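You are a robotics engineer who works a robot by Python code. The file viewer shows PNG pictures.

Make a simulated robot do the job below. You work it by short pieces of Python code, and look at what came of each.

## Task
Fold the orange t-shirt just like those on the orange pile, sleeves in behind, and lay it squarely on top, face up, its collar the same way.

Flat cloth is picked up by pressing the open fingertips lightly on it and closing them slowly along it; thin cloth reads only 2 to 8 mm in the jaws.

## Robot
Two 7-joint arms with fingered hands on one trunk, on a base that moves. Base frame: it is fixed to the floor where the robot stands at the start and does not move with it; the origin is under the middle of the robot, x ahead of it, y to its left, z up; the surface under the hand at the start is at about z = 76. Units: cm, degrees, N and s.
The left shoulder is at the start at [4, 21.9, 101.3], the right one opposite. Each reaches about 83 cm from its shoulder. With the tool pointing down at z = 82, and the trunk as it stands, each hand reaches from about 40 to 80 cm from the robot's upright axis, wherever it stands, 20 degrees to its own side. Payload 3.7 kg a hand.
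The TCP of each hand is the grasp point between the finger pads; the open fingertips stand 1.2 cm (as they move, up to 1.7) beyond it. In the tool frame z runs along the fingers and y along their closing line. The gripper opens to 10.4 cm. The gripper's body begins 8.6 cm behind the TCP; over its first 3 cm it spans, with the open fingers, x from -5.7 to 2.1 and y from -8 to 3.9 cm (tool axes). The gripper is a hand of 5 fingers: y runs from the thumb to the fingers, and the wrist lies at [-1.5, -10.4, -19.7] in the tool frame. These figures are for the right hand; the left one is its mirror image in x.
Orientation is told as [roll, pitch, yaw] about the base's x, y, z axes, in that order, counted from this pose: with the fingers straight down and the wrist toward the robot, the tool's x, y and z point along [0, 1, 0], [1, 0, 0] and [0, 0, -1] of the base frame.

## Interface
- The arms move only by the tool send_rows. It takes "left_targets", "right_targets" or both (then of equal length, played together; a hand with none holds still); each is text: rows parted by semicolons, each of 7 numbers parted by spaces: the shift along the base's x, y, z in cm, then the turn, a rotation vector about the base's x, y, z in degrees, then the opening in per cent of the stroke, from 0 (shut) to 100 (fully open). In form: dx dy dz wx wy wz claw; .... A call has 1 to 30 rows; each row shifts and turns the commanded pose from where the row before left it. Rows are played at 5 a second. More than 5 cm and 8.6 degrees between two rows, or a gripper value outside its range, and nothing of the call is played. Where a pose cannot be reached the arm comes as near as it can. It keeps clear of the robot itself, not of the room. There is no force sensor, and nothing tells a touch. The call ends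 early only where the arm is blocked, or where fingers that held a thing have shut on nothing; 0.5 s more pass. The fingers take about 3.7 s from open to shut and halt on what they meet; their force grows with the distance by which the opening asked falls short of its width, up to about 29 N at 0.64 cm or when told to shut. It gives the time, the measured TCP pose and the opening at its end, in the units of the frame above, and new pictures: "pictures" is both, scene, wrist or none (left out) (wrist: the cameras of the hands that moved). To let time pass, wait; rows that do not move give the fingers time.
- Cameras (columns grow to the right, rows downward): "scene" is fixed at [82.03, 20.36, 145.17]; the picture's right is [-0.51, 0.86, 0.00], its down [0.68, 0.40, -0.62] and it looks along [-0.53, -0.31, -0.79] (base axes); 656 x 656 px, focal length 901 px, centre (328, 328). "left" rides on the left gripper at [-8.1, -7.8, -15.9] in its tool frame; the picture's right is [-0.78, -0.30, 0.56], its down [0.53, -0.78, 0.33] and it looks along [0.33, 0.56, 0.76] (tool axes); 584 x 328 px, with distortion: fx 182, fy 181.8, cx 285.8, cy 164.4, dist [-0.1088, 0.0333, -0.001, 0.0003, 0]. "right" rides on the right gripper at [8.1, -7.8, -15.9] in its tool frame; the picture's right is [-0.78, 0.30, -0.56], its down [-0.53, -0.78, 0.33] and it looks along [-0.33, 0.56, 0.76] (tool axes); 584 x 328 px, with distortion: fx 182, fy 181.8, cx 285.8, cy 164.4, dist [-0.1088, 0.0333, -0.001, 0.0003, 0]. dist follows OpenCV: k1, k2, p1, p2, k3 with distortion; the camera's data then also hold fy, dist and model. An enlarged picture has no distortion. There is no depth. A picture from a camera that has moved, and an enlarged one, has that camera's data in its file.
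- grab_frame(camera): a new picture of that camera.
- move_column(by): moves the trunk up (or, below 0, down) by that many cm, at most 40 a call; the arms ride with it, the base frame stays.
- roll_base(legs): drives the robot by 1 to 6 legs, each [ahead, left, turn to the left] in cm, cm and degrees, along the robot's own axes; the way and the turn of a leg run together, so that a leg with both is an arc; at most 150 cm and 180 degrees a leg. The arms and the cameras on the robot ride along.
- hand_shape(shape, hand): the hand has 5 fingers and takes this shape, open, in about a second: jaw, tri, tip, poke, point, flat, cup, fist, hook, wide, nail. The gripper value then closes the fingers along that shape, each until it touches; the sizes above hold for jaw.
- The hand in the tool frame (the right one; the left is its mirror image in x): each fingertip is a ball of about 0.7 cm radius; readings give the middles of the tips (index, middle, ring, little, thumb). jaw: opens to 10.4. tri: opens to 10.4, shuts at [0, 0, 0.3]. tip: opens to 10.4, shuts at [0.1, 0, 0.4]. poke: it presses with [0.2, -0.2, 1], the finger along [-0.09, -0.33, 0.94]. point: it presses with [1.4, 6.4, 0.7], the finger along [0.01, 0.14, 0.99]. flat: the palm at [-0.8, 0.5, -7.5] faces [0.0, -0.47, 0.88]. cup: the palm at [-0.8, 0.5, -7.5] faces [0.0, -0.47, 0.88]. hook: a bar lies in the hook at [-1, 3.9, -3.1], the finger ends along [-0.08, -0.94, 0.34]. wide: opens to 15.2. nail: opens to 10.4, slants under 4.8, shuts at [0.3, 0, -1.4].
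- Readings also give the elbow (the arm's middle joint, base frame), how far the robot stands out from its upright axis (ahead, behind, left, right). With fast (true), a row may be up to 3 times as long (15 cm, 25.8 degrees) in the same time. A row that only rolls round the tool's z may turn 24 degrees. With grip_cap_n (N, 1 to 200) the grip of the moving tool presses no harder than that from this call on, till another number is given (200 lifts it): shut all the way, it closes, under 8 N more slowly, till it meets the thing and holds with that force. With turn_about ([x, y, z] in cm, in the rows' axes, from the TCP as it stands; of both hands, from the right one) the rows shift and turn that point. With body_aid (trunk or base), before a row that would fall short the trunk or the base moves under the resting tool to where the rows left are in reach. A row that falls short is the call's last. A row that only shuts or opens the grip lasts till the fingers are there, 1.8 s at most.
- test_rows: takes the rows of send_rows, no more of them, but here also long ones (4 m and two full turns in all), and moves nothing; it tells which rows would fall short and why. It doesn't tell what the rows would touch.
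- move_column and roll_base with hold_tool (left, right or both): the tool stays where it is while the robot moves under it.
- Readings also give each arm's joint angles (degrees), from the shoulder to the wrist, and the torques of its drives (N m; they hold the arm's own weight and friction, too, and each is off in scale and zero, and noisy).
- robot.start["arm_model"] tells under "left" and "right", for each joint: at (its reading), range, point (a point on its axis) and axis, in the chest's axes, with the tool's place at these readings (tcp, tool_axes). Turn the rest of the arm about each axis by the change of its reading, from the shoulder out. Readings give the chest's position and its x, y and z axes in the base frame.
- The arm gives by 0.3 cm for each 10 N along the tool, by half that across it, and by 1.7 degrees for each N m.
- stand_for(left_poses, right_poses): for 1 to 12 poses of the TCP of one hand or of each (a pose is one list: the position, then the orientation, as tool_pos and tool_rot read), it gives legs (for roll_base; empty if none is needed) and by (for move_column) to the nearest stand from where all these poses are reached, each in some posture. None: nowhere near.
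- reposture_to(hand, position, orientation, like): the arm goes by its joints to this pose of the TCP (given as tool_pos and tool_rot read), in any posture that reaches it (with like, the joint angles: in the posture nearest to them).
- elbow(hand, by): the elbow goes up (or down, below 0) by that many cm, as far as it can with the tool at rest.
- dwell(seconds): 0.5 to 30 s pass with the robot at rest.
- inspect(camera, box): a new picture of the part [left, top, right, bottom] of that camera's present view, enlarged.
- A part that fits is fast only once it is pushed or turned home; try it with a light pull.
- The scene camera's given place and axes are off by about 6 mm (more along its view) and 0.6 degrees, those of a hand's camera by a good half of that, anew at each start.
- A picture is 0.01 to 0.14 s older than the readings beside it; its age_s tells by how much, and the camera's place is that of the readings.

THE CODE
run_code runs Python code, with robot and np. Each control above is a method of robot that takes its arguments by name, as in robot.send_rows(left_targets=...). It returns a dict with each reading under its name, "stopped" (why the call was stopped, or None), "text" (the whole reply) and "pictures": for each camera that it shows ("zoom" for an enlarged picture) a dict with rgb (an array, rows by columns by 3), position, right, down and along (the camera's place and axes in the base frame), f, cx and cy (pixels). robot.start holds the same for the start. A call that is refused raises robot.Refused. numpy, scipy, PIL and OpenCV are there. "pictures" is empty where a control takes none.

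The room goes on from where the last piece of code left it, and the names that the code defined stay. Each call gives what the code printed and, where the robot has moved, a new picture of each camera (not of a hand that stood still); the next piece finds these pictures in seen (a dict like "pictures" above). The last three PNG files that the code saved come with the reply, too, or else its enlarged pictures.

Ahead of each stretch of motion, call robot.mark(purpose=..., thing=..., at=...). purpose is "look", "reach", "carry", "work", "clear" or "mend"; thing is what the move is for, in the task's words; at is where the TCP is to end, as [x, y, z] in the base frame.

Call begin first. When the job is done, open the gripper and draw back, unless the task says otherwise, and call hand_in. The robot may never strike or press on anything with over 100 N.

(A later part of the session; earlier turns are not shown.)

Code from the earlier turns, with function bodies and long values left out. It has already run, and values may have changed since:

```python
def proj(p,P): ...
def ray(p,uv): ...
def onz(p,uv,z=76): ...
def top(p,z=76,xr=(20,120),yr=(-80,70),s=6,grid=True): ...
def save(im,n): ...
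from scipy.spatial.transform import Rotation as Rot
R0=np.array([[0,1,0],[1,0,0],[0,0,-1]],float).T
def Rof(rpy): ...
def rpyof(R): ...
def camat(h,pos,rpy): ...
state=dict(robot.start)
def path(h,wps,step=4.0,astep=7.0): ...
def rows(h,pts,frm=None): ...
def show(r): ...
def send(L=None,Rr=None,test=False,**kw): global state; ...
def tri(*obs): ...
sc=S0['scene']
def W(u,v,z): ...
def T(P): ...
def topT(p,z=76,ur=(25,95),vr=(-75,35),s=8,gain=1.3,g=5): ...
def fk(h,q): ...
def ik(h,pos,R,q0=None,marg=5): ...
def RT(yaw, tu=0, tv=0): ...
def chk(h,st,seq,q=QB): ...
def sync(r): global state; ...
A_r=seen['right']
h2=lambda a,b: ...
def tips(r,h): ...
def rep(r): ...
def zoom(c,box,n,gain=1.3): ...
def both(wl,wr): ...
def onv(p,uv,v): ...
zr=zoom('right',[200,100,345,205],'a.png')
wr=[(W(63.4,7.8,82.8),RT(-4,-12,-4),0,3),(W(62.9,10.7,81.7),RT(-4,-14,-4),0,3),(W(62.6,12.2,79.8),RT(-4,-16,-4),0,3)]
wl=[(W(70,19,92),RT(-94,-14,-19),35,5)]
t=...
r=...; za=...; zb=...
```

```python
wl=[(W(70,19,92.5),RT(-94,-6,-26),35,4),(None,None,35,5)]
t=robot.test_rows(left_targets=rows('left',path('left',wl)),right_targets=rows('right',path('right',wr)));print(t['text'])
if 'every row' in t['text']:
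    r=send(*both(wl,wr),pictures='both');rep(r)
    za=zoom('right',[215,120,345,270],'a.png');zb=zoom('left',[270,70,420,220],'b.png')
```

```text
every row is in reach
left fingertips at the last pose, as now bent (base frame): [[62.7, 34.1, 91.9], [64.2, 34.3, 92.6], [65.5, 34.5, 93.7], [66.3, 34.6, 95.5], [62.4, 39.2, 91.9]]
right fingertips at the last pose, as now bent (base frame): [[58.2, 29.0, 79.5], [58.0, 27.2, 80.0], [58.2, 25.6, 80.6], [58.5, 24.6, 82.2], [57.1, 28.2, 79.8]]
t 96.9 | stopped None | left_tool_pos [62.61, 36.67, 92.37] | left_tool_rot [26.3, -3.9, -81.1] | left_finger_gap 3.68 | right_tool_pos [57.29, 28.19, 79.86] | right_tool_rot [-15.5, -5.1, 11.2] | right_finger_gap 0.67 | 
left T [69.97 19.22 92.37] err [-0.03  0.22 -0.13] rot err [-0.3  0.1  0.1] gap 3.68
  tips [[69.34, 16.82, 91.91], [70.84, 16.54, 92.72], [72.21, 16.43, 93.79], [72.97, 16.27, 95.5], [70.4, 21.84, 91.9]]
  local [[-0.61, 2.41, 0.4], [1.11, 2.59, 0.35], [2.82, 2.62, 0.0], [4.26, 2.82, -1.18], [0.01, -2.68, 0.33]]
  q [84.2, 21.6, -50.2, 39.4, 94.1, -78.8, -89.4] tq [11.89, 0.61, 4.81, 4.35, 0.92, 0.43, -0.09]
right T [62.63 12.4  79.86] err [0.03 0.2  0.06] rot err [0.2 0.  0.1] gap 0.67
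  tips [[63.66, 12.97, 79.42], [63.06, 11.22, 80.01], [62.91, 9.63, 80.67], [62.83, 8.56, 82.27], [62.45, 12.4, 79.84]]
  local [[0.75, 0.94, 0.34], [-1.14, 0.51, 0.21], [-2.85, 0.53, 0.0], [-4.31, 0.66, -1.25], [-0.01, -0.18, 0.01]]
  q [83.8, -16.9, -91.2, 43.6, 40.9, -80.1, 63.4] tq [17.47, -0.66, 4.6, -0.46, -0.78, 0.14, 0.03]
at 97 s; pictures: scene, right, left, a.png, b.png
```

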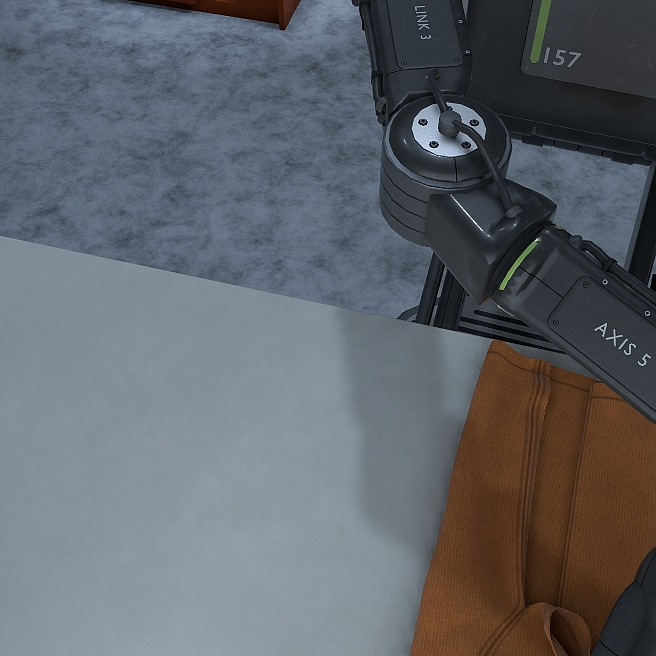

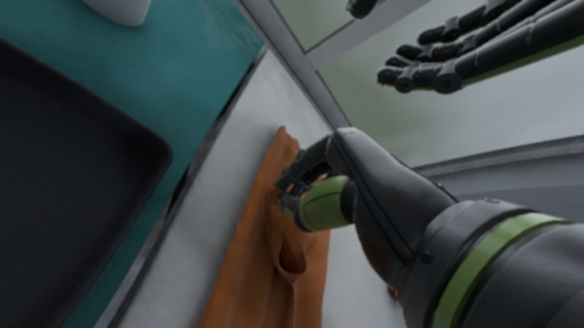

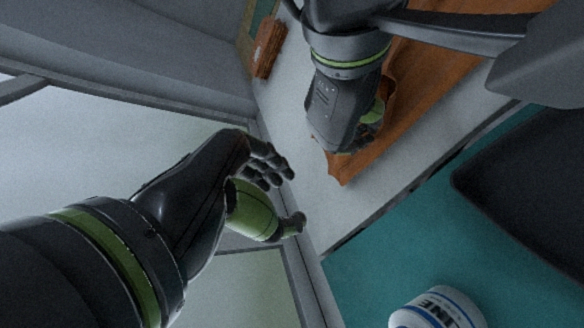

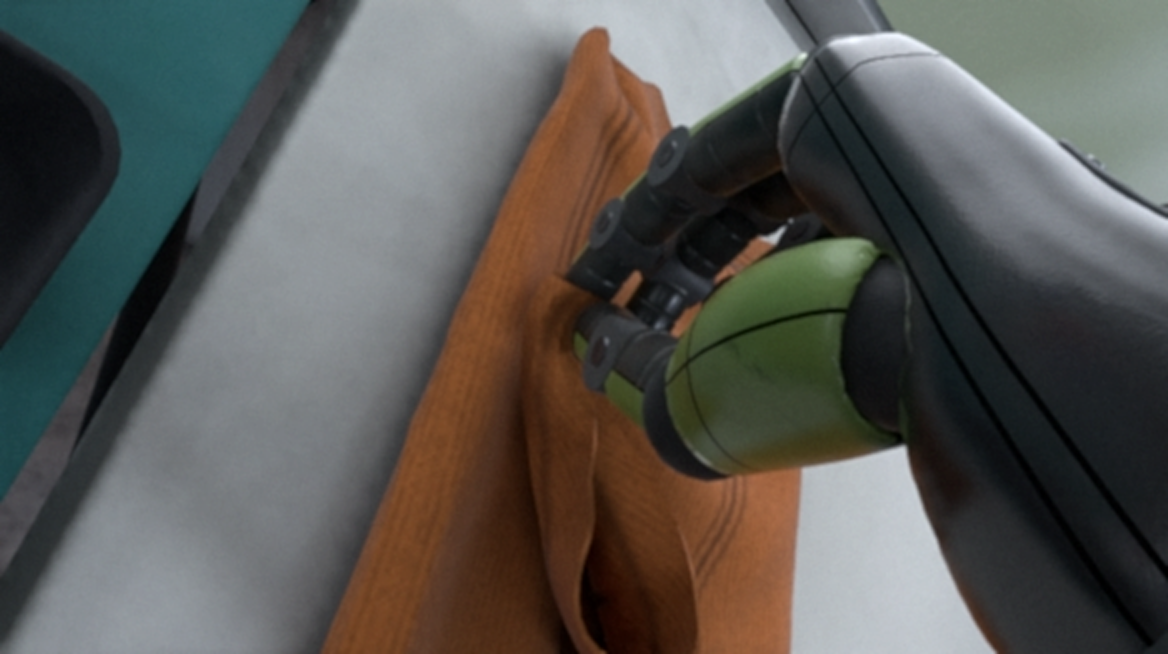

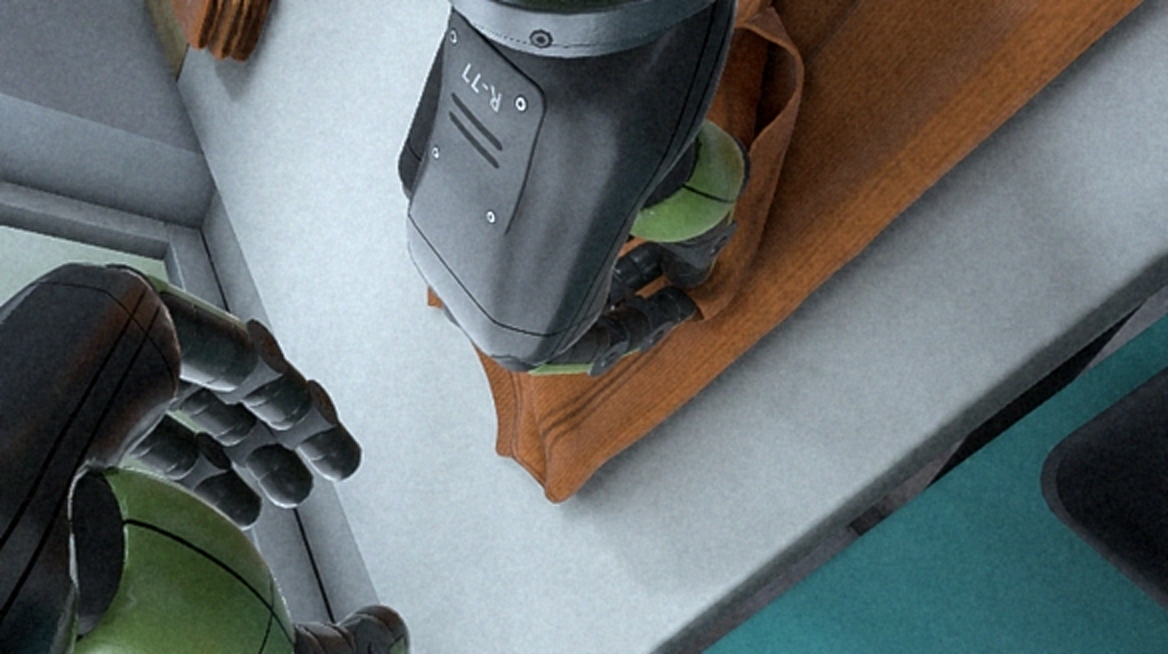

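```python
robot.mark(purpose='clear',thing='orange t-shirt sleeve tip',at=W(64,-4,88).round(1).tolist())
wr=[(W(62.6,12.3,79.9),None,18,4),(W(62.6,12.0,83.5),None,28,2),(W(62,3,87),RT(25,0,-8),35,5),(W(66,-4,88),RT(75,4,-18),35,8)]
t=robot.test_rows(right_targets=rows('right',path('right',wr)));print(t['text'])
if 'every row' in t['text']:
    r=send(None,path('right',wr),pictures='both');rep(r)
    za=zoom('right',[200,90,400,290],'a.png');zb=zoom('left',[290,60,420,200],'b.png')
    save(topT(zb,z=77.3,ur=(45,80),vr=(-12,23),s=20),'c.png')
```

```text
every row is in reach
right fingertips at the last pose, as now bent (base frame): [[64.1, 14.4, 87.7], [65.8, 14.0, 88.2], [67.4, 13.9, 88.8], [68.5, 13.9, 90.4], [64.7, 13.2, 88.0]]
t 101.8 | stopped None | left_tool_pos [62.71, 36.59, 92.33] | left_tool_rot [26.3, -3.8, -81.1] | left_finger_gap 3.68 | right_tool_pos [64.72, 13.36, 87.97] | right_tool_rot [-16.3, -8.4, 91.9] | right_finger_gap 3.43 | 
left T [70.04 19.11 92.33] err [ 0.04  0.11 -0.17] rot err [-0.2  0.1  0.1] gap 3.68
  tips [[69.42, 16.72, 91.86], [70.91, 16.43, 92.68], [72.29, 16.33, 93.75], [73.04, 16.16, 95.46], [70.48, 21.74, 91.86]]
  local [[-0.61, 2.41, 0.4], [1.11, 2.59, 0.35], [2.82, 2.62, 0.0], [4.26, 2.82, -1.18], [0.01, -2.68, 0.33]]
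  q [84.2, 21.5, -50.2, 39.1, 94.2, -78.8, -89.6] tq [12.14, 1.03, 4.66, 4.6, 0.87, 0.45, -0.07]
right T [65.97 -3.85 87.97] err [-0.03  0.15 -0.03] rot err [0.1 0.2 0.1] gap 3.43
  tips [[66.11, -1.25, 87.79], [67.67, -1.69, 88.31], [69.23, -2.13, 89.13], [70.2, -2.49, 90.66], [65.58, -6.25, 87.31]]
  local [[0.59, 2.51, 0.4], [-1.11, 2.51, 0.35], [-2.89, 2.55, 0.02], [-4.31, 2.65, -1.16], [-0.07, -2.5, 0.33]]
  q [82.3, 23.0, -69.2, 58.7, 98.7, -59.4, -55.1] tq [19.0, 0.62, 6.47, 1.8, 0.39, 0.86, 0.07]
at 102 s; pictures: scene, right, a.png, b.png, c.png
```

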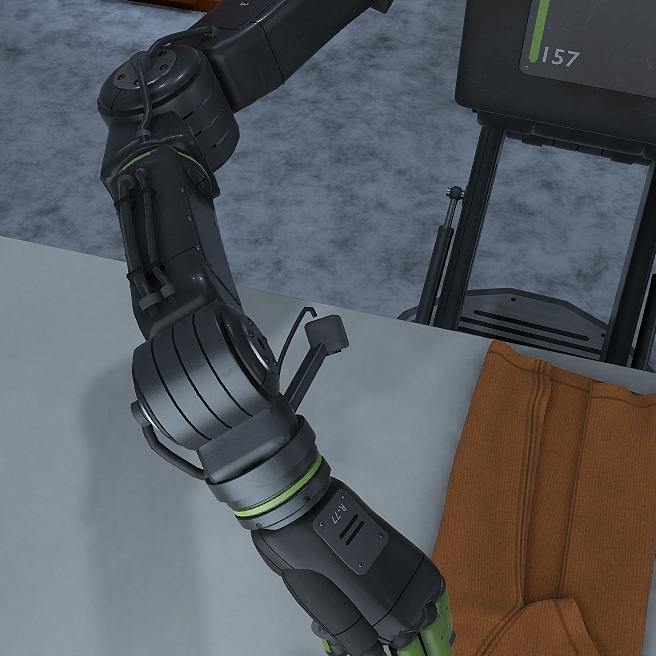

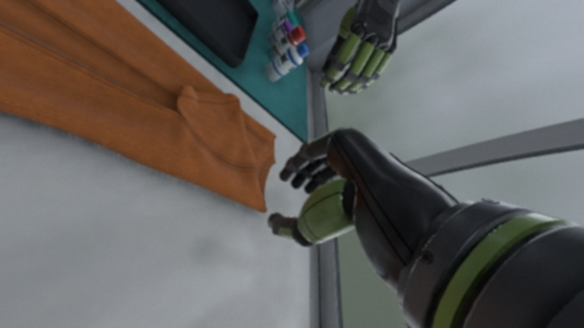

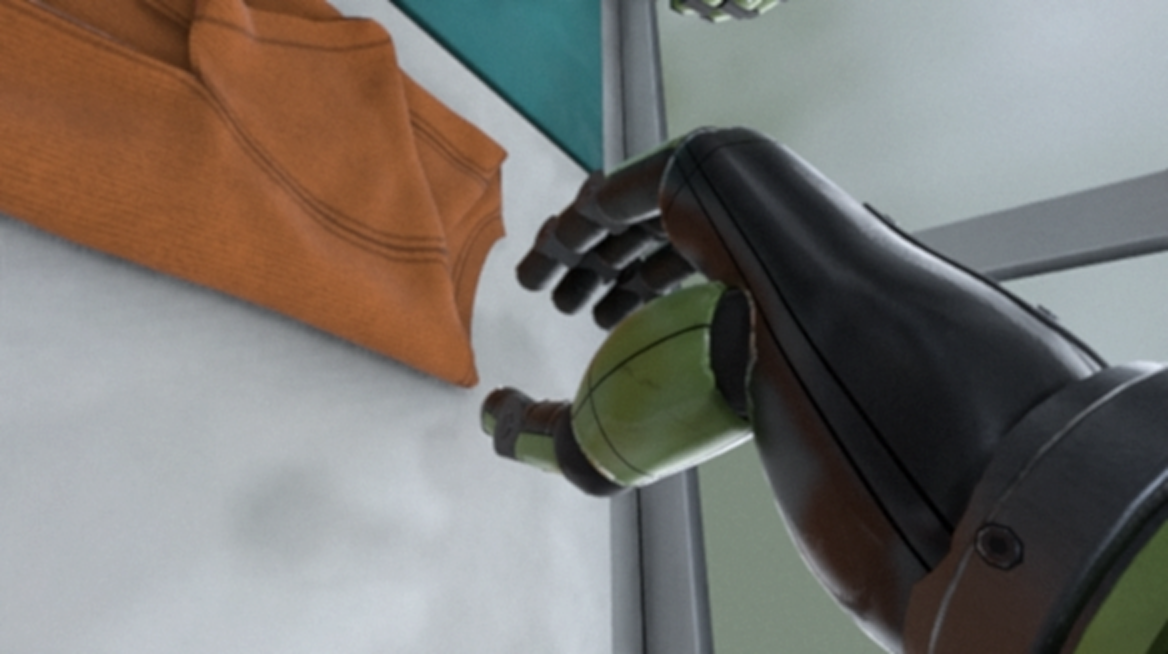

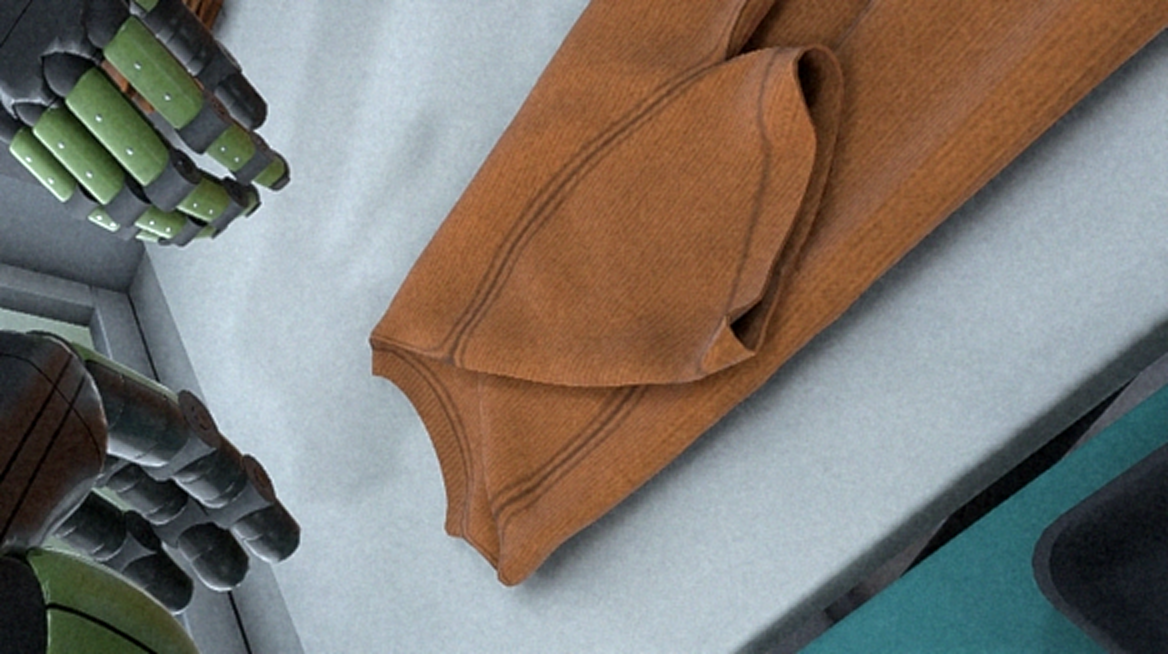

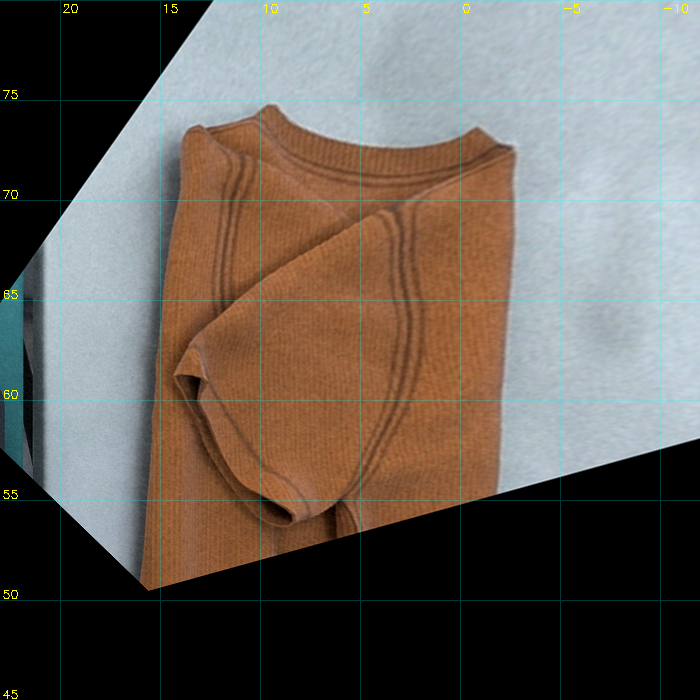

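```python
qL=state['left_joint angles'];qR=state['right_joint angles']
print(' L',*chk('left',(0.5,5.4,-2.3,103.7),[((71.3,13.05,77.3),RT(-94,-11,-22)),((66,13,90),RT(-94,-11,-40)),((54,13.5,96),RT(-94,-11,-60))],qL),sep='\n    ')
print(' R',*chk('right',(0.5,5.4,-2.3,103.7),[((70.5,-1.85,77.3),RT(86,11,-24)),((65,0,90),RT(86,11,-40)),((53,0.5,96),RT(86,11,-60))],qR),sep='\n    ')
def RG(h,pitch,yaw,lean=0):
    s=1 if h=='right' else -1
    return Rot.from_euler('z',15-3.7+s*yaw,degrees=True).as_matrix()@Rot.from_euler('yx',[pitch,s*lean],degrees=True).as_matrix()@R0
for u0 in (-12,-20,-28):
  st=(u0,6,-2.3,103.7);print(st)
  print(' L',*chk('left',st,[((44,13.5,91),RT(-94,-11,-80)),((35,14.5,80),RT(-94,-11,-100)),((28,14,78),RG('left',-55,30))],qL),sep='\n    ')
  print(' R',*chk('right',st,[((43,1,91),RT(86,11,-80)),((33.6,1.8,80),RT(86,11,-100)),((28,2,78),RG('right',-55,30))],qR),sep='\n    ')
```

```text
L
    0.9 [76, 7, -47, 15, 96, -69, -109] el[36, 28, 98]
    0.0 [67, 29, -45, 73, 87, -63, -81] el[33, 40, 94]
    0.0 [53, 45, -36, 118, 69, -55, -63] el[26, 48, 91]
 R
    0.4 [76, 3, -59, 15, 109, -62, -105] el[35, -18, 97]
    0.0 [73, 26, -61, 74, 92, -49, -71] el[31, -30, 96]
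    0.0 [60, 39, -50, 118, 59, -47, -47] el[26, -36, 92]
(-12, 6, -2.3, 103.7)
 L
    0.0 [31, 36, -27, 117, 56, -40, -88] el[8, 45, 82]
    0.0 [5, 46, -38, 118, 40, 5, -103] el[-3, 49, 81]
    0.0 [-3, 52, -42, 131, 115, 25, -82] el[-6, 52, 83]
 R
    0.0 [41, 37, -46, 115, 44, -27, -66] el[9, -35, 85]
    0.0 [9, 35, -46, 114, 24, 5, -88] el[-4, -33, 78]
    0.0 [-22, -1, -17, 129, 38, -22, -43] el[-19, -15, 74]
(-20, 6, -2.3, 103.7)
 L
    0.0 [46, 36, -39, 98, 70, -32, -99] el[5, 44, 86]
    0.0 [28, 47, -56, 103, 53, 11, -104] el[-3, 49, 84]
    0.0 [19, 52, -54, 119, 120, 25, -74] el[-6, 51, 85]
 R
    0.0 [57, 35, -60, 95, 62, -15, -77] el[6, -34, 90]
    0.0 [29, 35, -59, 99, 47, 12, -98] el[-4, -34, 81]
    0.0 [26, 38, -64, 117, 131, 37, -93] el[-6, -35, 81]
(-28, 6, -2.3, 103.7)
 L
    0.0 [55, 27, -39, 74, 87, -33, -121] el[2, 40, 88]
    1.1 [19, 14, -12, 88, 90, -35, -167] el[-11, 35, 75]
    0.0 [8, -11, 12, 104, 62, -49, -67] el[-17, 22, 73]
 R
    0.0 [59, 22, -51, 71, 96, -23, -120] el[1, -27, 89]
    0.0 [53, 32, -83, 81, 62, 26, -96] el[-3, -32, 87]
    0.0 [45, 36, -76, 102, 130, 36, -76] el[-6, -34, 85]
at 102 s; pictures: none, as the robot has not moved
```

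```python
print([T(onz(sc,uv,0)).round(0).tolist() for uv in [(283,28),(140,0),(350,18)]])
save(np.hstack([topT(A_r,z=0,ur=(-150,50),vr=(-80,130),s=3,g=20),topT(sc,z=0,ur=(-150,50),vr=(-160,50),s=3,g=20)]),'a.png')
wl=[(W(71.2,13.05,84),RT(-94,-11,-26),28,5),(W(71.2,13.05,79.8),RT(-94,-11,-26),28,3)]
wr=[(W(70.4,-1.9,84),RT(86,11,-26),28,5),(W(70.4,-1.9,79.8),RT(86,11,-26),28,3)]
t=robot.test_rows(left_targets=rows('left',path('left',wl+[(W(71.2,13.05,77.2),)])),right_targets=rows('right',path('right',wr+[(W(70.4,-1.9,77.2),)])));print(t['text'])
if 'every row' in t['text']:
    robot.mark(purpose='reach',thing='orange t-shirt shoulder corners',at=W(70.4,-1.9,77.4).round(1).tolist())
    r=send(*both(wl,wr),pictures='both');rep(r)
    P=r['pictures']
    save(np.hstack([topT(P['left'],z=77.2,ur=(55,80),vr=(-8,22),s=20),topT(P['right'],z=77.2,ur=(55,80),vr=(-8,22),s=20)]),'b.png')
```

```text
[[-125.0, -72.0, 0.0], [-127.0, -116.0, 0.0], [-134.0, -56.0, 0.0]]
every row is in reach
left fingertips at the last pose, as now bent (base frame): [[65.3, 28.6, 76.8], [66.8, 28.8, 77.5], [68.1, 29.1, 78.7], [68.9, 29.2, 80.4], [65.2, 33.7, 76.4]]
right fingertips at the last pose, as now bent (base frame): [[67.3, 18.9, 77.1], [68.9, 19.2, 77.8], [70.2, 19.5, 78.9], [71.1, 19.4, 80.6], [69.3, 14.3, 76.5]]
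t 104.5 | stopped None | left_tool_pos [65.38, 31.17, 79.69] | left_tool_rot [27.0, -8.0, -83.5] | left_finger_gap 3.02 | right_tool_pos [68.51, 16.52, 79.82] | right_tool_rot [-25.7, -11.6, 106.1] | right_finger_gap 2.96 | 
left T [71.22 13.19 79.69] err [ 0.02  0.14 -0.11] rot err [ 0.1 -0.  -0. ] gap 3.02
  tips [[70.52, 11.08, 79.45], [72.0, 10.9, 80.1], [73.28, 10.87, 81.25], [74.15, 10.72, 83.07], [71.69, 15.3, 79.11]]
  local [[-0.59, 2.13, 0.31], [1.04, 2.18, 0.41], [2.7, 2.18, -0.05], [4.3, 2.46, -1.25], [0.01, -2.22, 0.31]]
  q [74.9, 10.9, -46.1, 24.4, 94.5, -69.3, -105.5] tq [12.24, 0.65, 3.14, 5.65, 1.01, 0.31, -0.04]
right T [70.45 -1.77 79.82] err [0.05 0.13 0.02] rot err [-0.   0.  -0.1] gap 2.96
  tips [[70.04, 0.49, 79.71], [71.56, 0.32, 80.35], [72.86, 0.22, 81.51], [73.66, 0.04, 83.14], [70.61, -3.93, 79.12]]
  local [[0.58, 2.2, 0.35], [-1.08, 2.14, 0.41], [-2.75, 2.25, -0.08], [-4.18, 2.39, -1.21], [0.0, -2.25, 0.28]]
  q [75.6, 8.2, -59.3, 27.8, 106.1, -60.1, -97.4] tq [19.49, 0.53, 4.06, 2.85, 0.86, 0.42, 0.09]
at 105 s; pictures: scene, right, left, a.png, b.png
```

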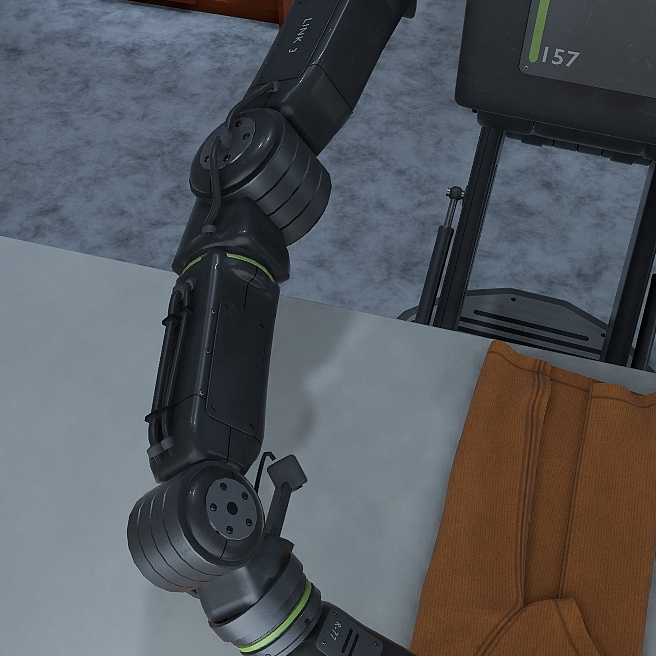

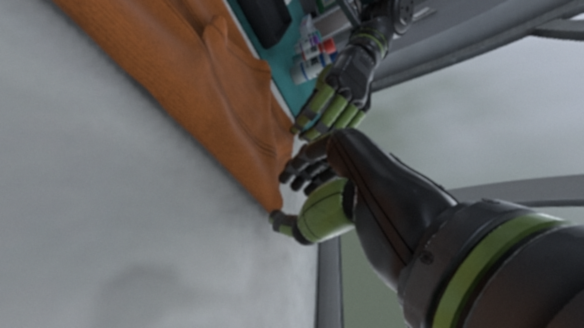

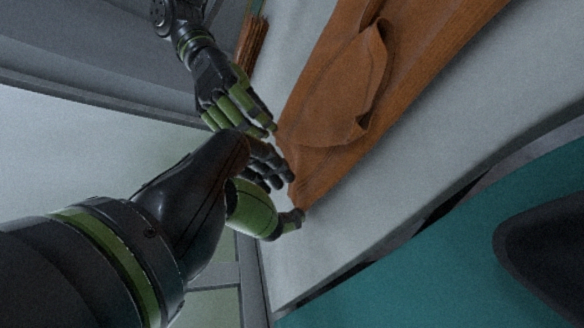

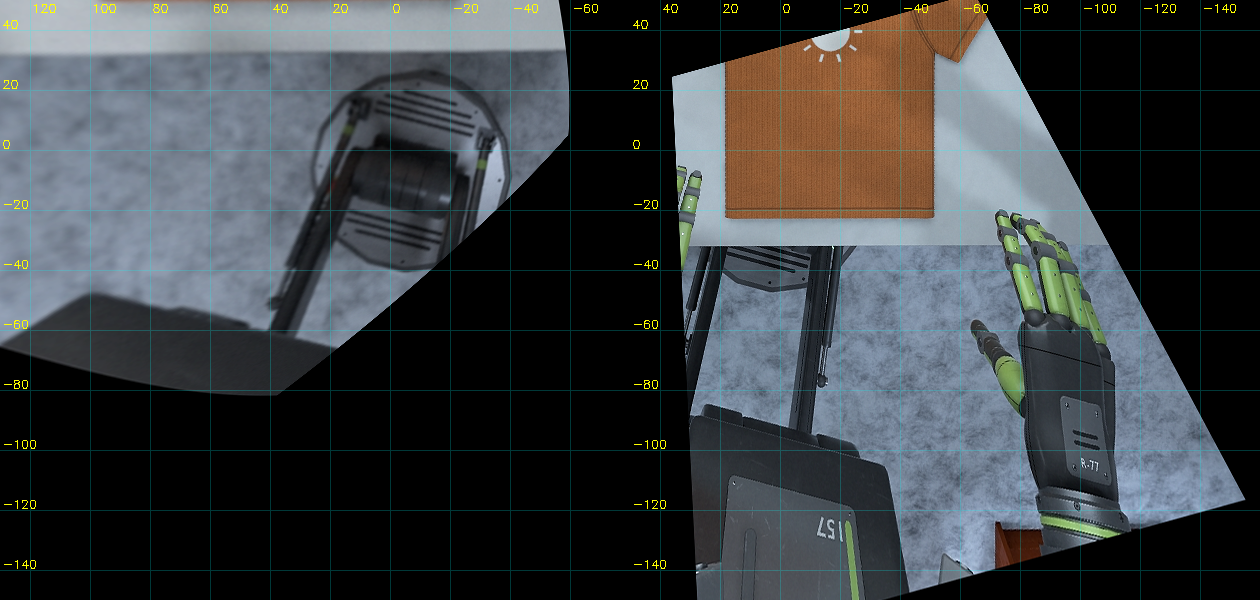

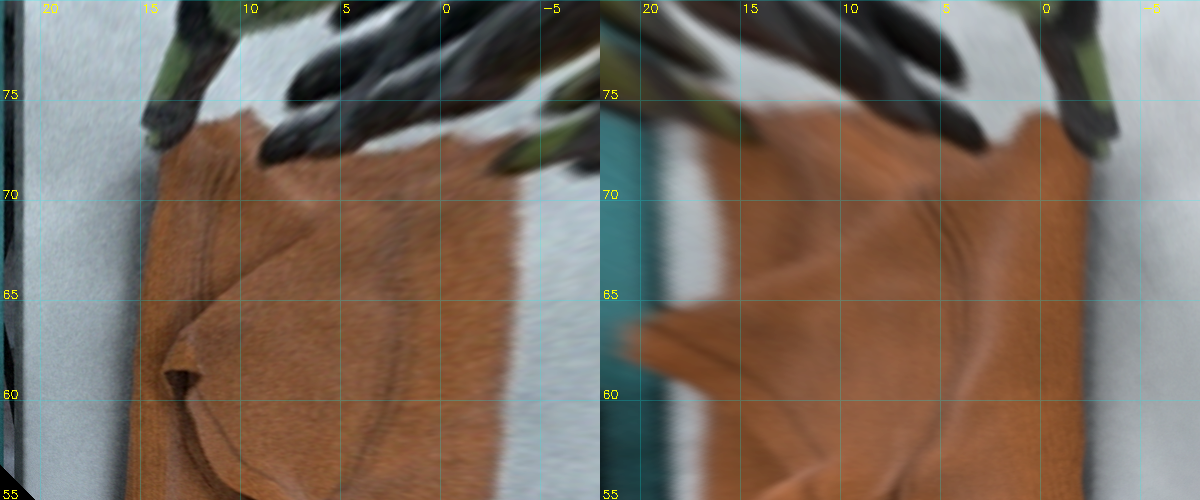

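```python
P=dict(seen)
zz=zoom('right',[230,0,380,140],'a.png')
save(topT(zr,z=76,ur=(25,85),vr=(10,70),s=10),'b.png')
print([T(onz(zr,h2(*uv),76)).round(1).tolist() for uv in [(990,85),(885,152)]])
```

```text
[[72.0, 35.3, 76.0], [62.1, 26.0, 76.0]]
at 105 s; pictures: a.png, b.png
```

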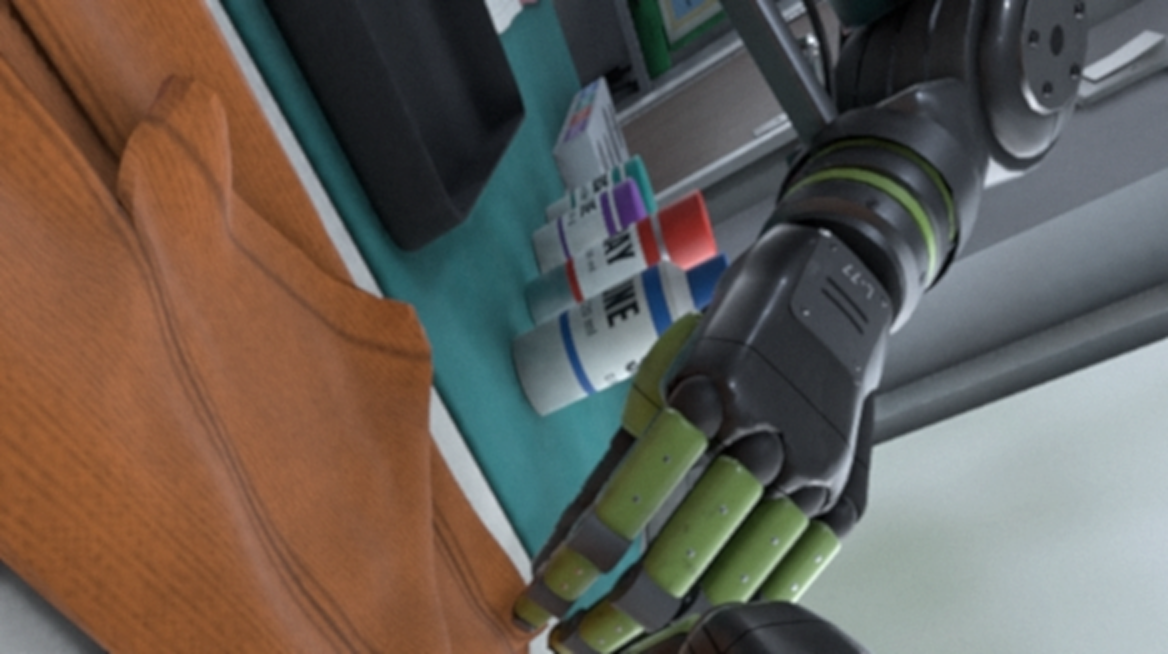

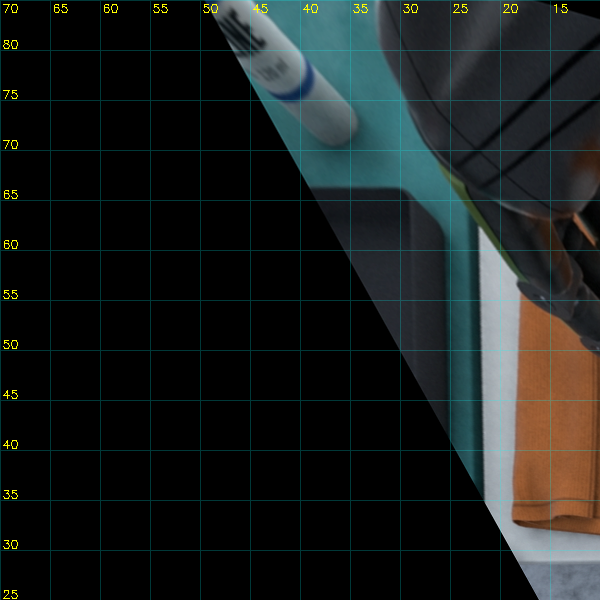

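```python
robot.mark(purpose='reach',thing='orange t-shirt shoulder corners',at=W(70.4,-1.2,77.5).round(1).tolist())
wl=[(W(71.1,13.0,77.55),None,29,3),(None,None,29,1),(W(71.1,12.2,77.4),RT(-94,-17,-26),0,10),(None,None,0,1)]
wr=[(W(70.3,-1.8,77.65),None,29,3),(None,None,29,1),(W(70.3,-1.0,77.45),RT(86,17,-26),0,10),(None,None,0,1)]
t=robot.test_rows(left_targets=rows('left',path('left',wl)),right_targets=rows('right',path('right',wr)));print(t['text'])
if 'every row' in t['text']:
    r=send(*both(wl,wr),grip_cap_n=14);rep(r)
    zoom('right',[230,140,340,250],'a.png');zoom('left',[240,140,350,250],'b.png')
```

```text
every row is in reach
left fingertips at the last pose, as now bent (base frame): [[65.2, 28.1, 77.2], [66.8, 28.3, 78.0], [68.0, 28.6, 79.0], [68.8, 28.8, 80.9], [65.5, 32.4, 76.5]]
right fingertips at the last pose, as now bent (base frame): [[67.0, 19.4, 77.5], [68.6, 19.6, 78.2], [69.9, 19.9, 79.2], [70.7, 19.8, 80.9], [68.9, 15.5, 76.5]]
t 107.9 | stopped None | left_tool_pos [65.23, 30.39, 77.75] | left_tool_rot [28.0, -12.3, -85.6] | left_finger_gap 1.31 | right_tool_pos [67.95, 17.28, 77.72] | right_tool_rot [-26.0, -16.7, 108.5] | right_finger_gap 0.66 | 
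left T [70.87 12.47 77.75] err [-0.23  0.27  0.35] rot err [1.1 0.  0.7] gap 1.31
  tips [[70.15, 11.2, 77.41], [71.81, 11.16, 78.27], [73.15, 11.43, 79.16], [73.86, 11.58, 80.96], [70.81, 12.77, 77.74]]
  local [[-0.71, 1.28, 0.33], [1.15, 1.2, 0.31], [2.73, 0.89, 0.04], [4.18, 1.0, -1.25], [-0.08, -0.28, -0.1]]
  q [76.5, 5.6, -36.4, 9.1, 92.9, -71.3, -118.5] tq [10.0, -0.15, 0.73, 4.46, 0.19, -0.26, -0.04]
right T [70.11 -0.9  77.72] err [-0.19  0.1   0.27] rot err [-0.3 -0.1 -0.4] gap 0.66
  tips [[69.66, 0.16, 77.42], [71.15, 0.02, 78.17], [72.67, -0.6, 79.02], [73.33, -0.88, 80.75], [70.16, -1.43, 77.41]]
  local [[0.61, 0.95, 0.37], [-1.07, 0.94, 0.31], [-2.84, 0.51, 0.05], [-4.19, 0.7, -1.24], [0.05, -0.6, 0.14]]
  q [75.7, 2.1, -52.9, 12.1, 110.5, -64.1, -111.8] tq [15.06, 0.17, 1.51, 2.35, 0.22, -0.16, 0.11]
at 108 s; pictures: scene, right, left, a.png, b.png
```

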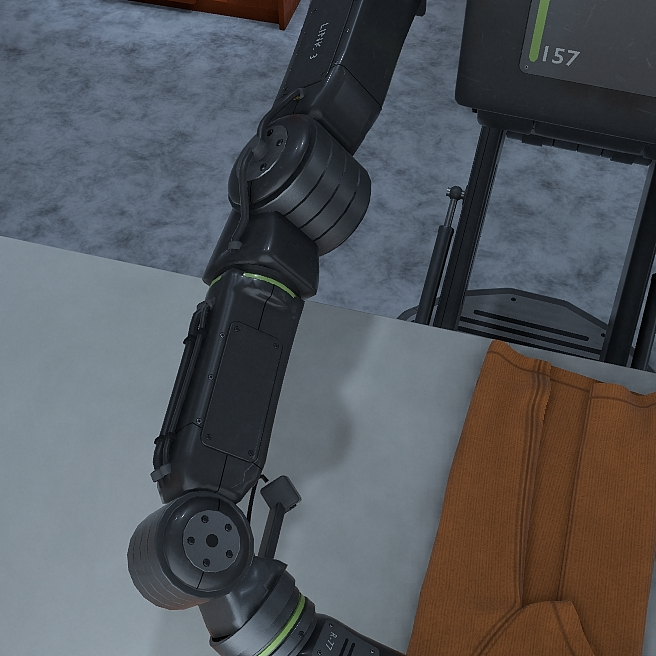

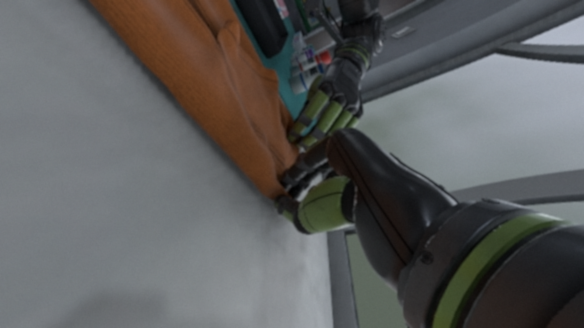

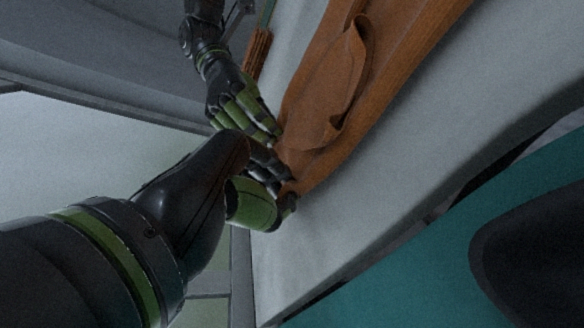

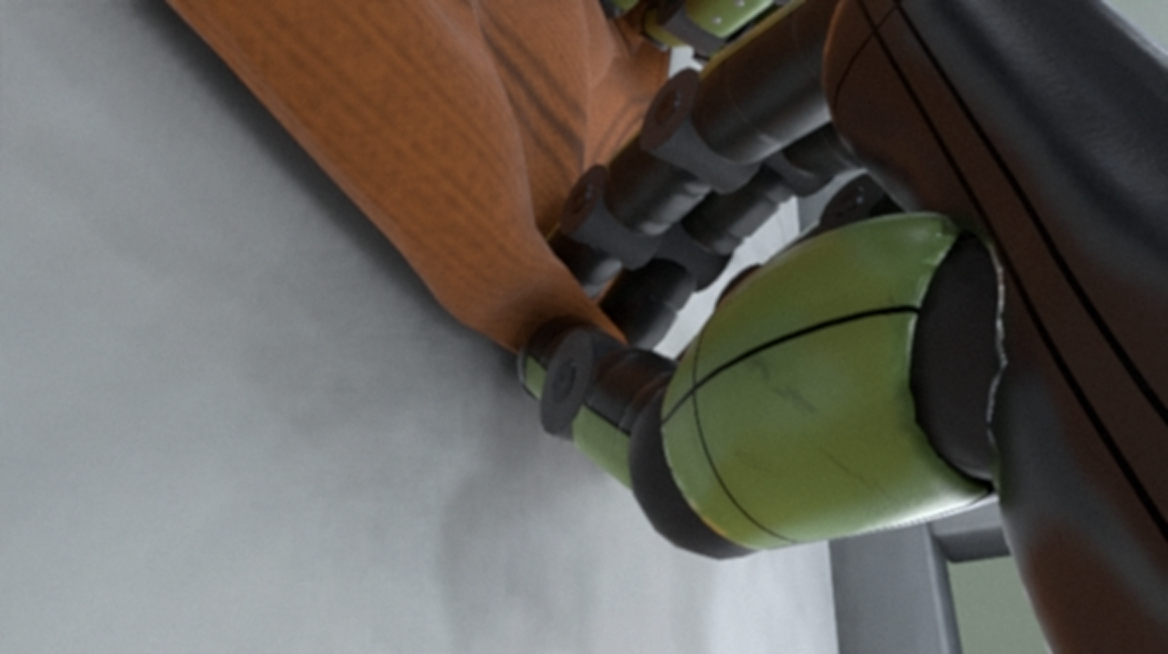

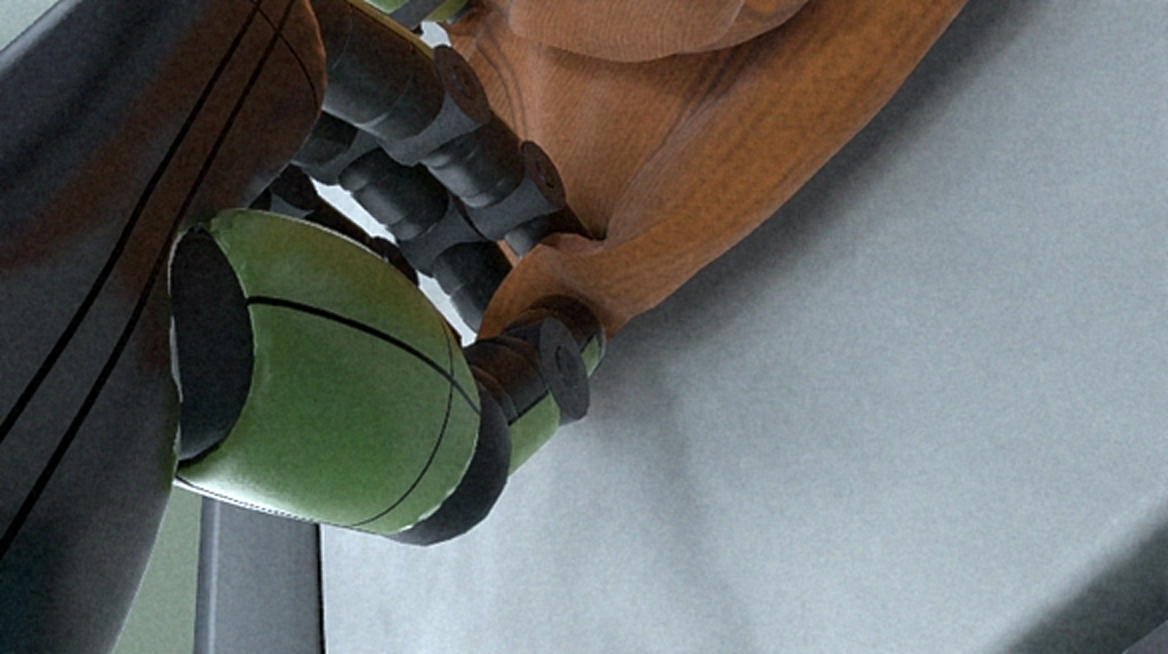

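```python
robot.mark(purpose='work',thing='orange t-shirt half fold',at=W(52.5,0.2,93.5).round(1).tolist())
def hf(u,z,tv,ln,n,sep=13.4):
    vc=5.65+(70.5-u)*0.062
    return (W(u+0.4,vc+sep/2,z),RT(-94,-ln,tv),0,n),(W(u-0.4,vc-sep/2,z),RT(86,ln,tv),0,n)
ws=[hf(69.5,81.5,-30,15,3),hf(65.5,88,-42,12,4),hf(59,92.3,-54,10,3),hf(52.5,93.5,-66,8,3)]
wl,wr=[w[0] for w in ws],[w[1] for w in ws]
t=robot.test_rows(left_targets=rows('left',path('left',wl)),right_targets=rows('right',path('right',wr)));print(t['text'])
if 'every row' in t['text']:
    r=send(*both(wl,wr));rep(r)
```

```text
every row is in reach
left fingertips at the last pose, as now bent (base frame): [[47.5, 25.7, 92.7], [48.1, 25.8, 94.3], [48.5, 26.1, 95.9], [48.0, 25.9, 97.7], [47.1, 27.2, 93.4]]
right fingertips at the last pose, as now bent (base frame): [[49.8, 14.6, 92.8], [50.4, 14.6, 94.3], [51.1, 14.1, 96.0], [50.6, 13.9, 97.8], [50.3, 13.1, 93.2]]
t 111.4 | stopped None | left_tool_pos [47.14, 26.9, 93.48] | left_tool_rot [66.4, 0.6, -82.7] | left_finger_gap 0.89 | right_tool_pos [50.01, 13.53, 93.46] | right_tool_rot [-65.9, -7.0, 110.2] | right_finger_gap 0.23 | 
left T [52.5  13.78 93.48] err [-0.4   0.32 -0.02] rot err [ 0.2 -0.1  1.2] gap 0.89
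  tips [[52.37, 12.67, 92.83], [53.17, 12.75, 94.39], [53.49, 12.99, 95.93], [52.99, 12.86, 97.9], [52.66, 14.36, 93.4]]
  local [[-0.57, 1.13, 0.28], [1.17, 0.92, 0.37], [2.69, 0.63, 0.02], [4.3, 0.8, -1.21], [-0.05, -0.59, 0.11]]
  q [43.3, 45.5, -34.7, 126.2, 54.1, -52.3, -59.0] tq [6.42, 4.0, 5.9, 2.77, -0.35, 1.05, -0.07]
right T [51.81  0.13 93.46] err [-0.29  0.06 -0.04] rot err [ 0.   0.2 -0.5] gap 0.23
  tips [[51.93, 1.05, 92.8], [52.58, 0.89, 94.45], [52.97, 0.14, 95.96], [52.38, 0.07, 97.8], [51.99, -0.57, 93.14]]
  local [[0.62, 0.82, 0.5], [-1.16, 0.81, 0.4], [-2.75, 0.21, 0.04], [-4.18, 0.42, -1.25], [0.16, -0.74, 0.2]]
  q [59.1, 43.4, -58.6, 124.0, 39.8, -40.9, -34.2] tq [13.09, 1.71, 6.9, 2.09, -0.22, 0.88, 0.08]
at 112 s; pictures: scene, right, left
```

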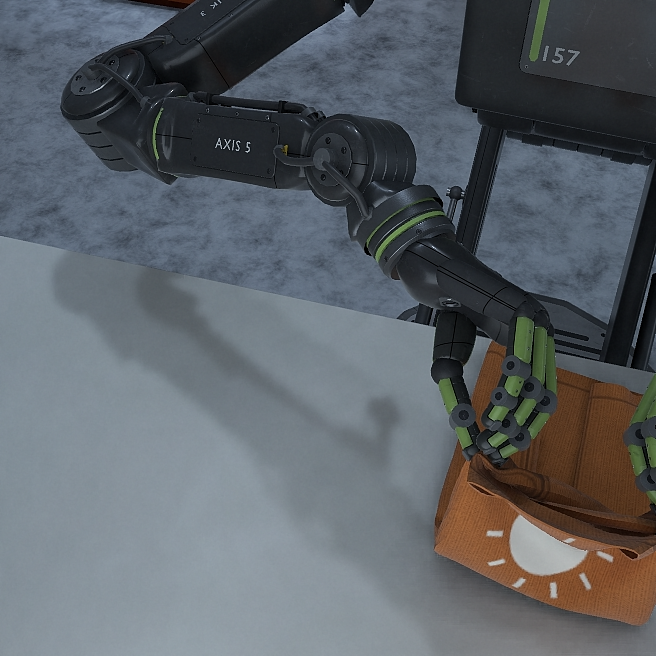

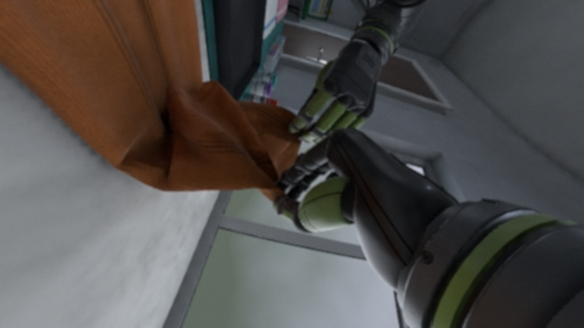

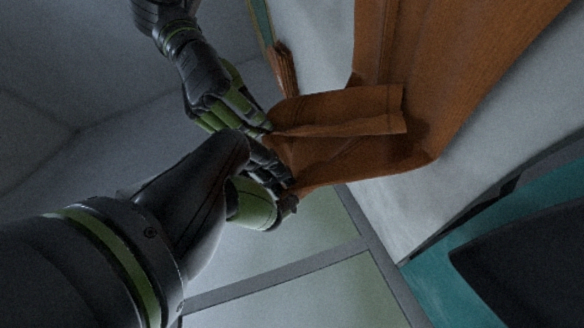

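```python
za=zoom('right',[100,50,330,230],'a.png');zb=zoom('left',[250,60,460,220],'b.png');zc=zoom('scene',[420,420,656,656],'c.png')
print(T(za['position']),T(zb['position']))
```

```text
[34.71814821 -9.13705559 91.63      ] [35.91392961 23.87842876 92.33      ]
at 112 s; pictures: a.png, b.png, c.png
```

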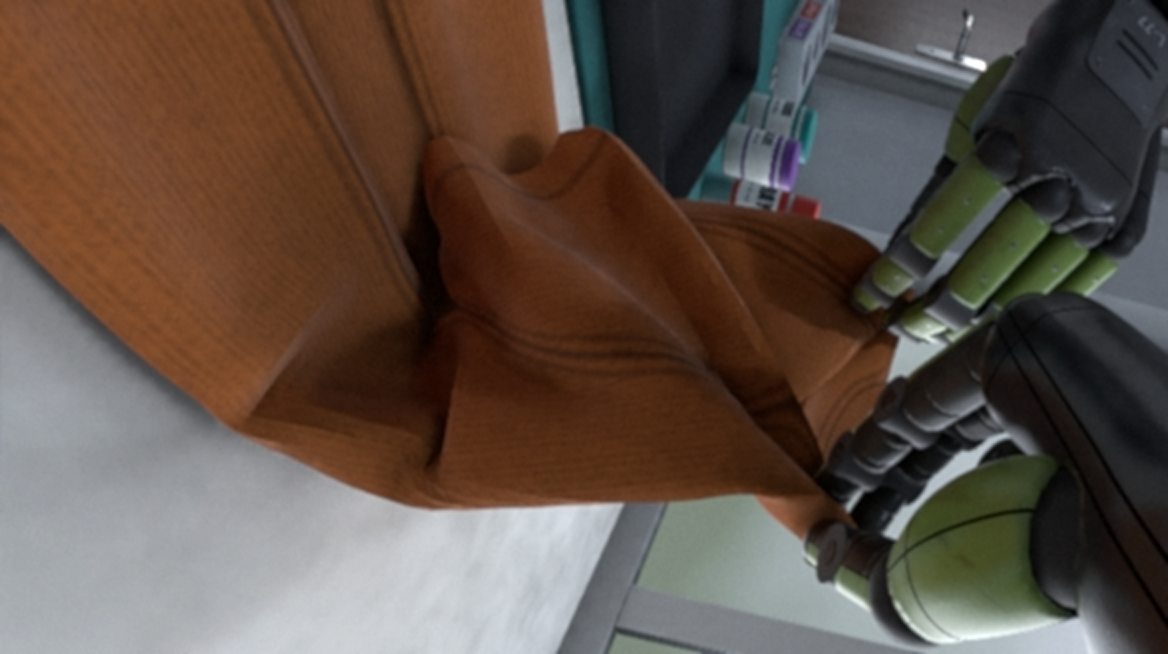

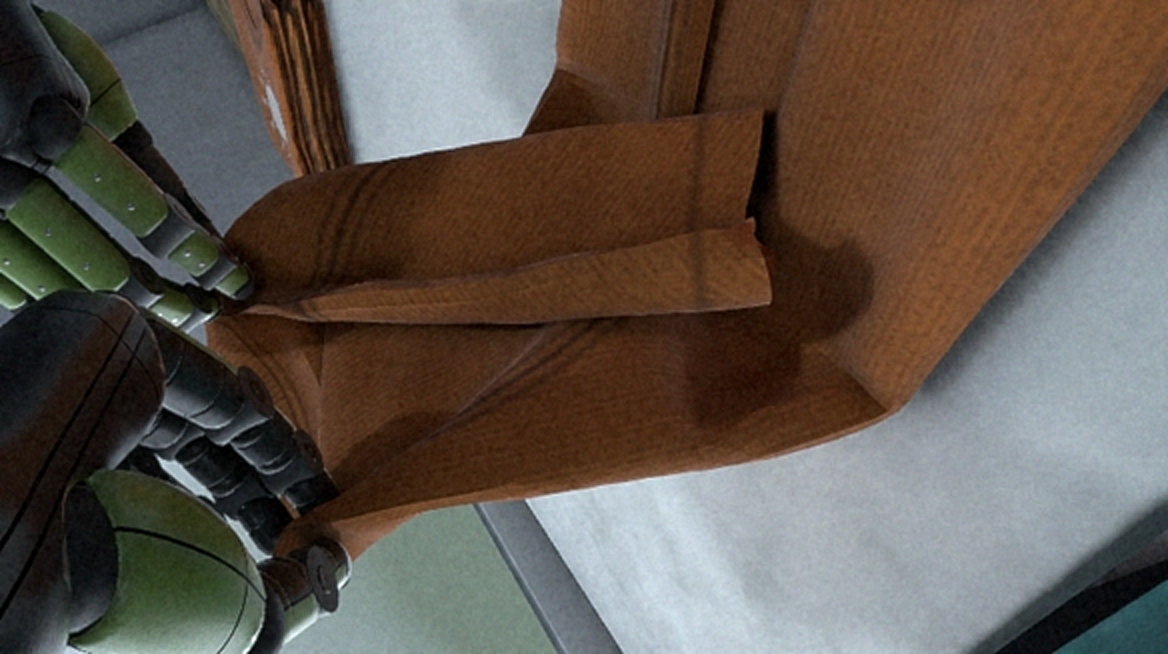

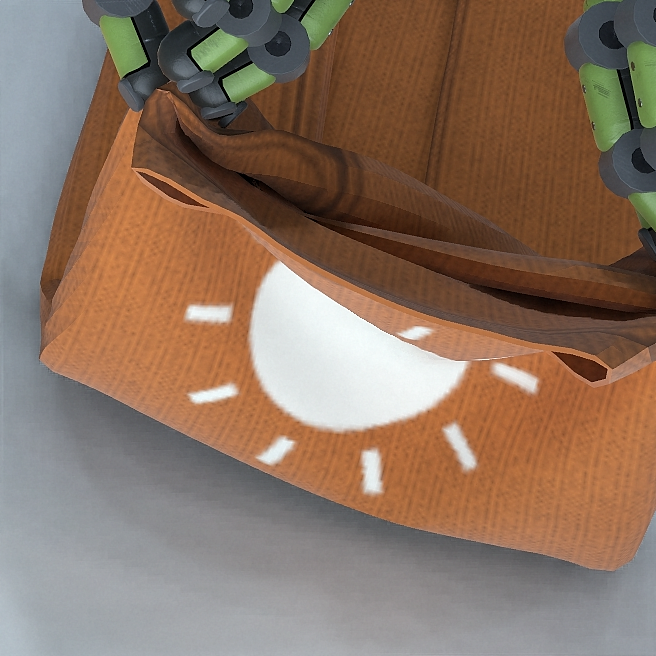

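```python
print('tip',T(tri((za,h2(595,130)),(zb,h2(770,302)))[0]),'under',T(tri((za,h2(435,140)),(zb,h2(765,112)))[0]))
robot.mark(purpose='work',thing='orange t-shirt half fold',at=W(33.3,1.4,80).round(1).tolist())
r=robot.roll_base(legs=[[-18,0,0]],hold_tool='both');sync(r);rep(r)
x,y,hd=r['robot x, y, heading'];print('stand',T([x,y,0]),hd-15)
ws=[hf(46,93.5,-76,8,3),hf(40,90,-86,8,3),hf(36,85.5,-94,8,3),hf(34,81.5,-100,8,3)]
wl,wr=[w[0] for w in ws],[w[1] for w in ws]
t=robot.test_rows(left_targets=rows('left',path('left',wl)),right_targets=rows('right',path('right',wr)));print(t['text'])
```

```text
tip [49.36027059 13.82572195 80.21      ] under [48.02716668  8.69596231 76.86      ]
left T [52.24 13.72 93.49] err [0. 0. 0.] rot err [0. 0. 0.] gap 0.89
  tips [[52.12, 12.6, 92.84], [52.91, 12.68, 94.4], [53.24, 12.91, 95.93], [52.74, 12.77, 97.9], [52.4, 14.29, 93.41]]
  local [[-0.57, 1.13, 0.28], [1.17, 0.92, 0.37], [2.69, 0.63, 0.02], [4.3, 0.8, -1.21], [-0.05, -0.59, 0.11]]
  q [61.3, 28.7, -41.5, 80.7, 71.8, -46.0, -90.5] tq [10.27, 2.0, 6.51, 5.04, 0.17, 1.07, -0.01]
right T [51.59  0.21 93.49] err [0. 0. 0.] rot err [0. 0. 0.] gap 0.23
  tips [[51.72, 1.13, 92.82], [52.37, 0.98, 94.48], [52.75, 0.23, 95.99], [52.16, 0.18, 97.84], [51.77, -0.48, 93.18]]
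  local [[0.62, 0.82, 0.5], [-1.16, 0.81, 0.4], [-2.75, 0.21, 0.04], [-4.18, 0.42, -1.25], [0.16, -0.74, 0.2]]
  q [75.6, 29.3, -70.3, 78.4, 81.2, -24.0, -76.1] tq [17.44, 0.68, 8.03, 1.48, 0.17, 1.15, 0.08]
stand [-18.00683833   5.86019397   0.        ] -2.0999999999999996
every row is in reach
left fingertips at the last pose, as now bent (base frame): [[30.1, 22.0, 80.8], [29.9, 21.9, 82.5], [29.2, 22.1, 84.0], [27.8, 21.6, 85.4], [29.6, 23.6, 81.4]]
right fingertips at the last pose, as now bent (base frame): [[32.4, 10.9, 81.0], [32.1, 10.7, 82.6], [31.7, 9.8, 84.2], [30.4, 9.3, 85.4], [32.7, 9.3, 81.3]]
at 116 s; pictures: scene, left
```

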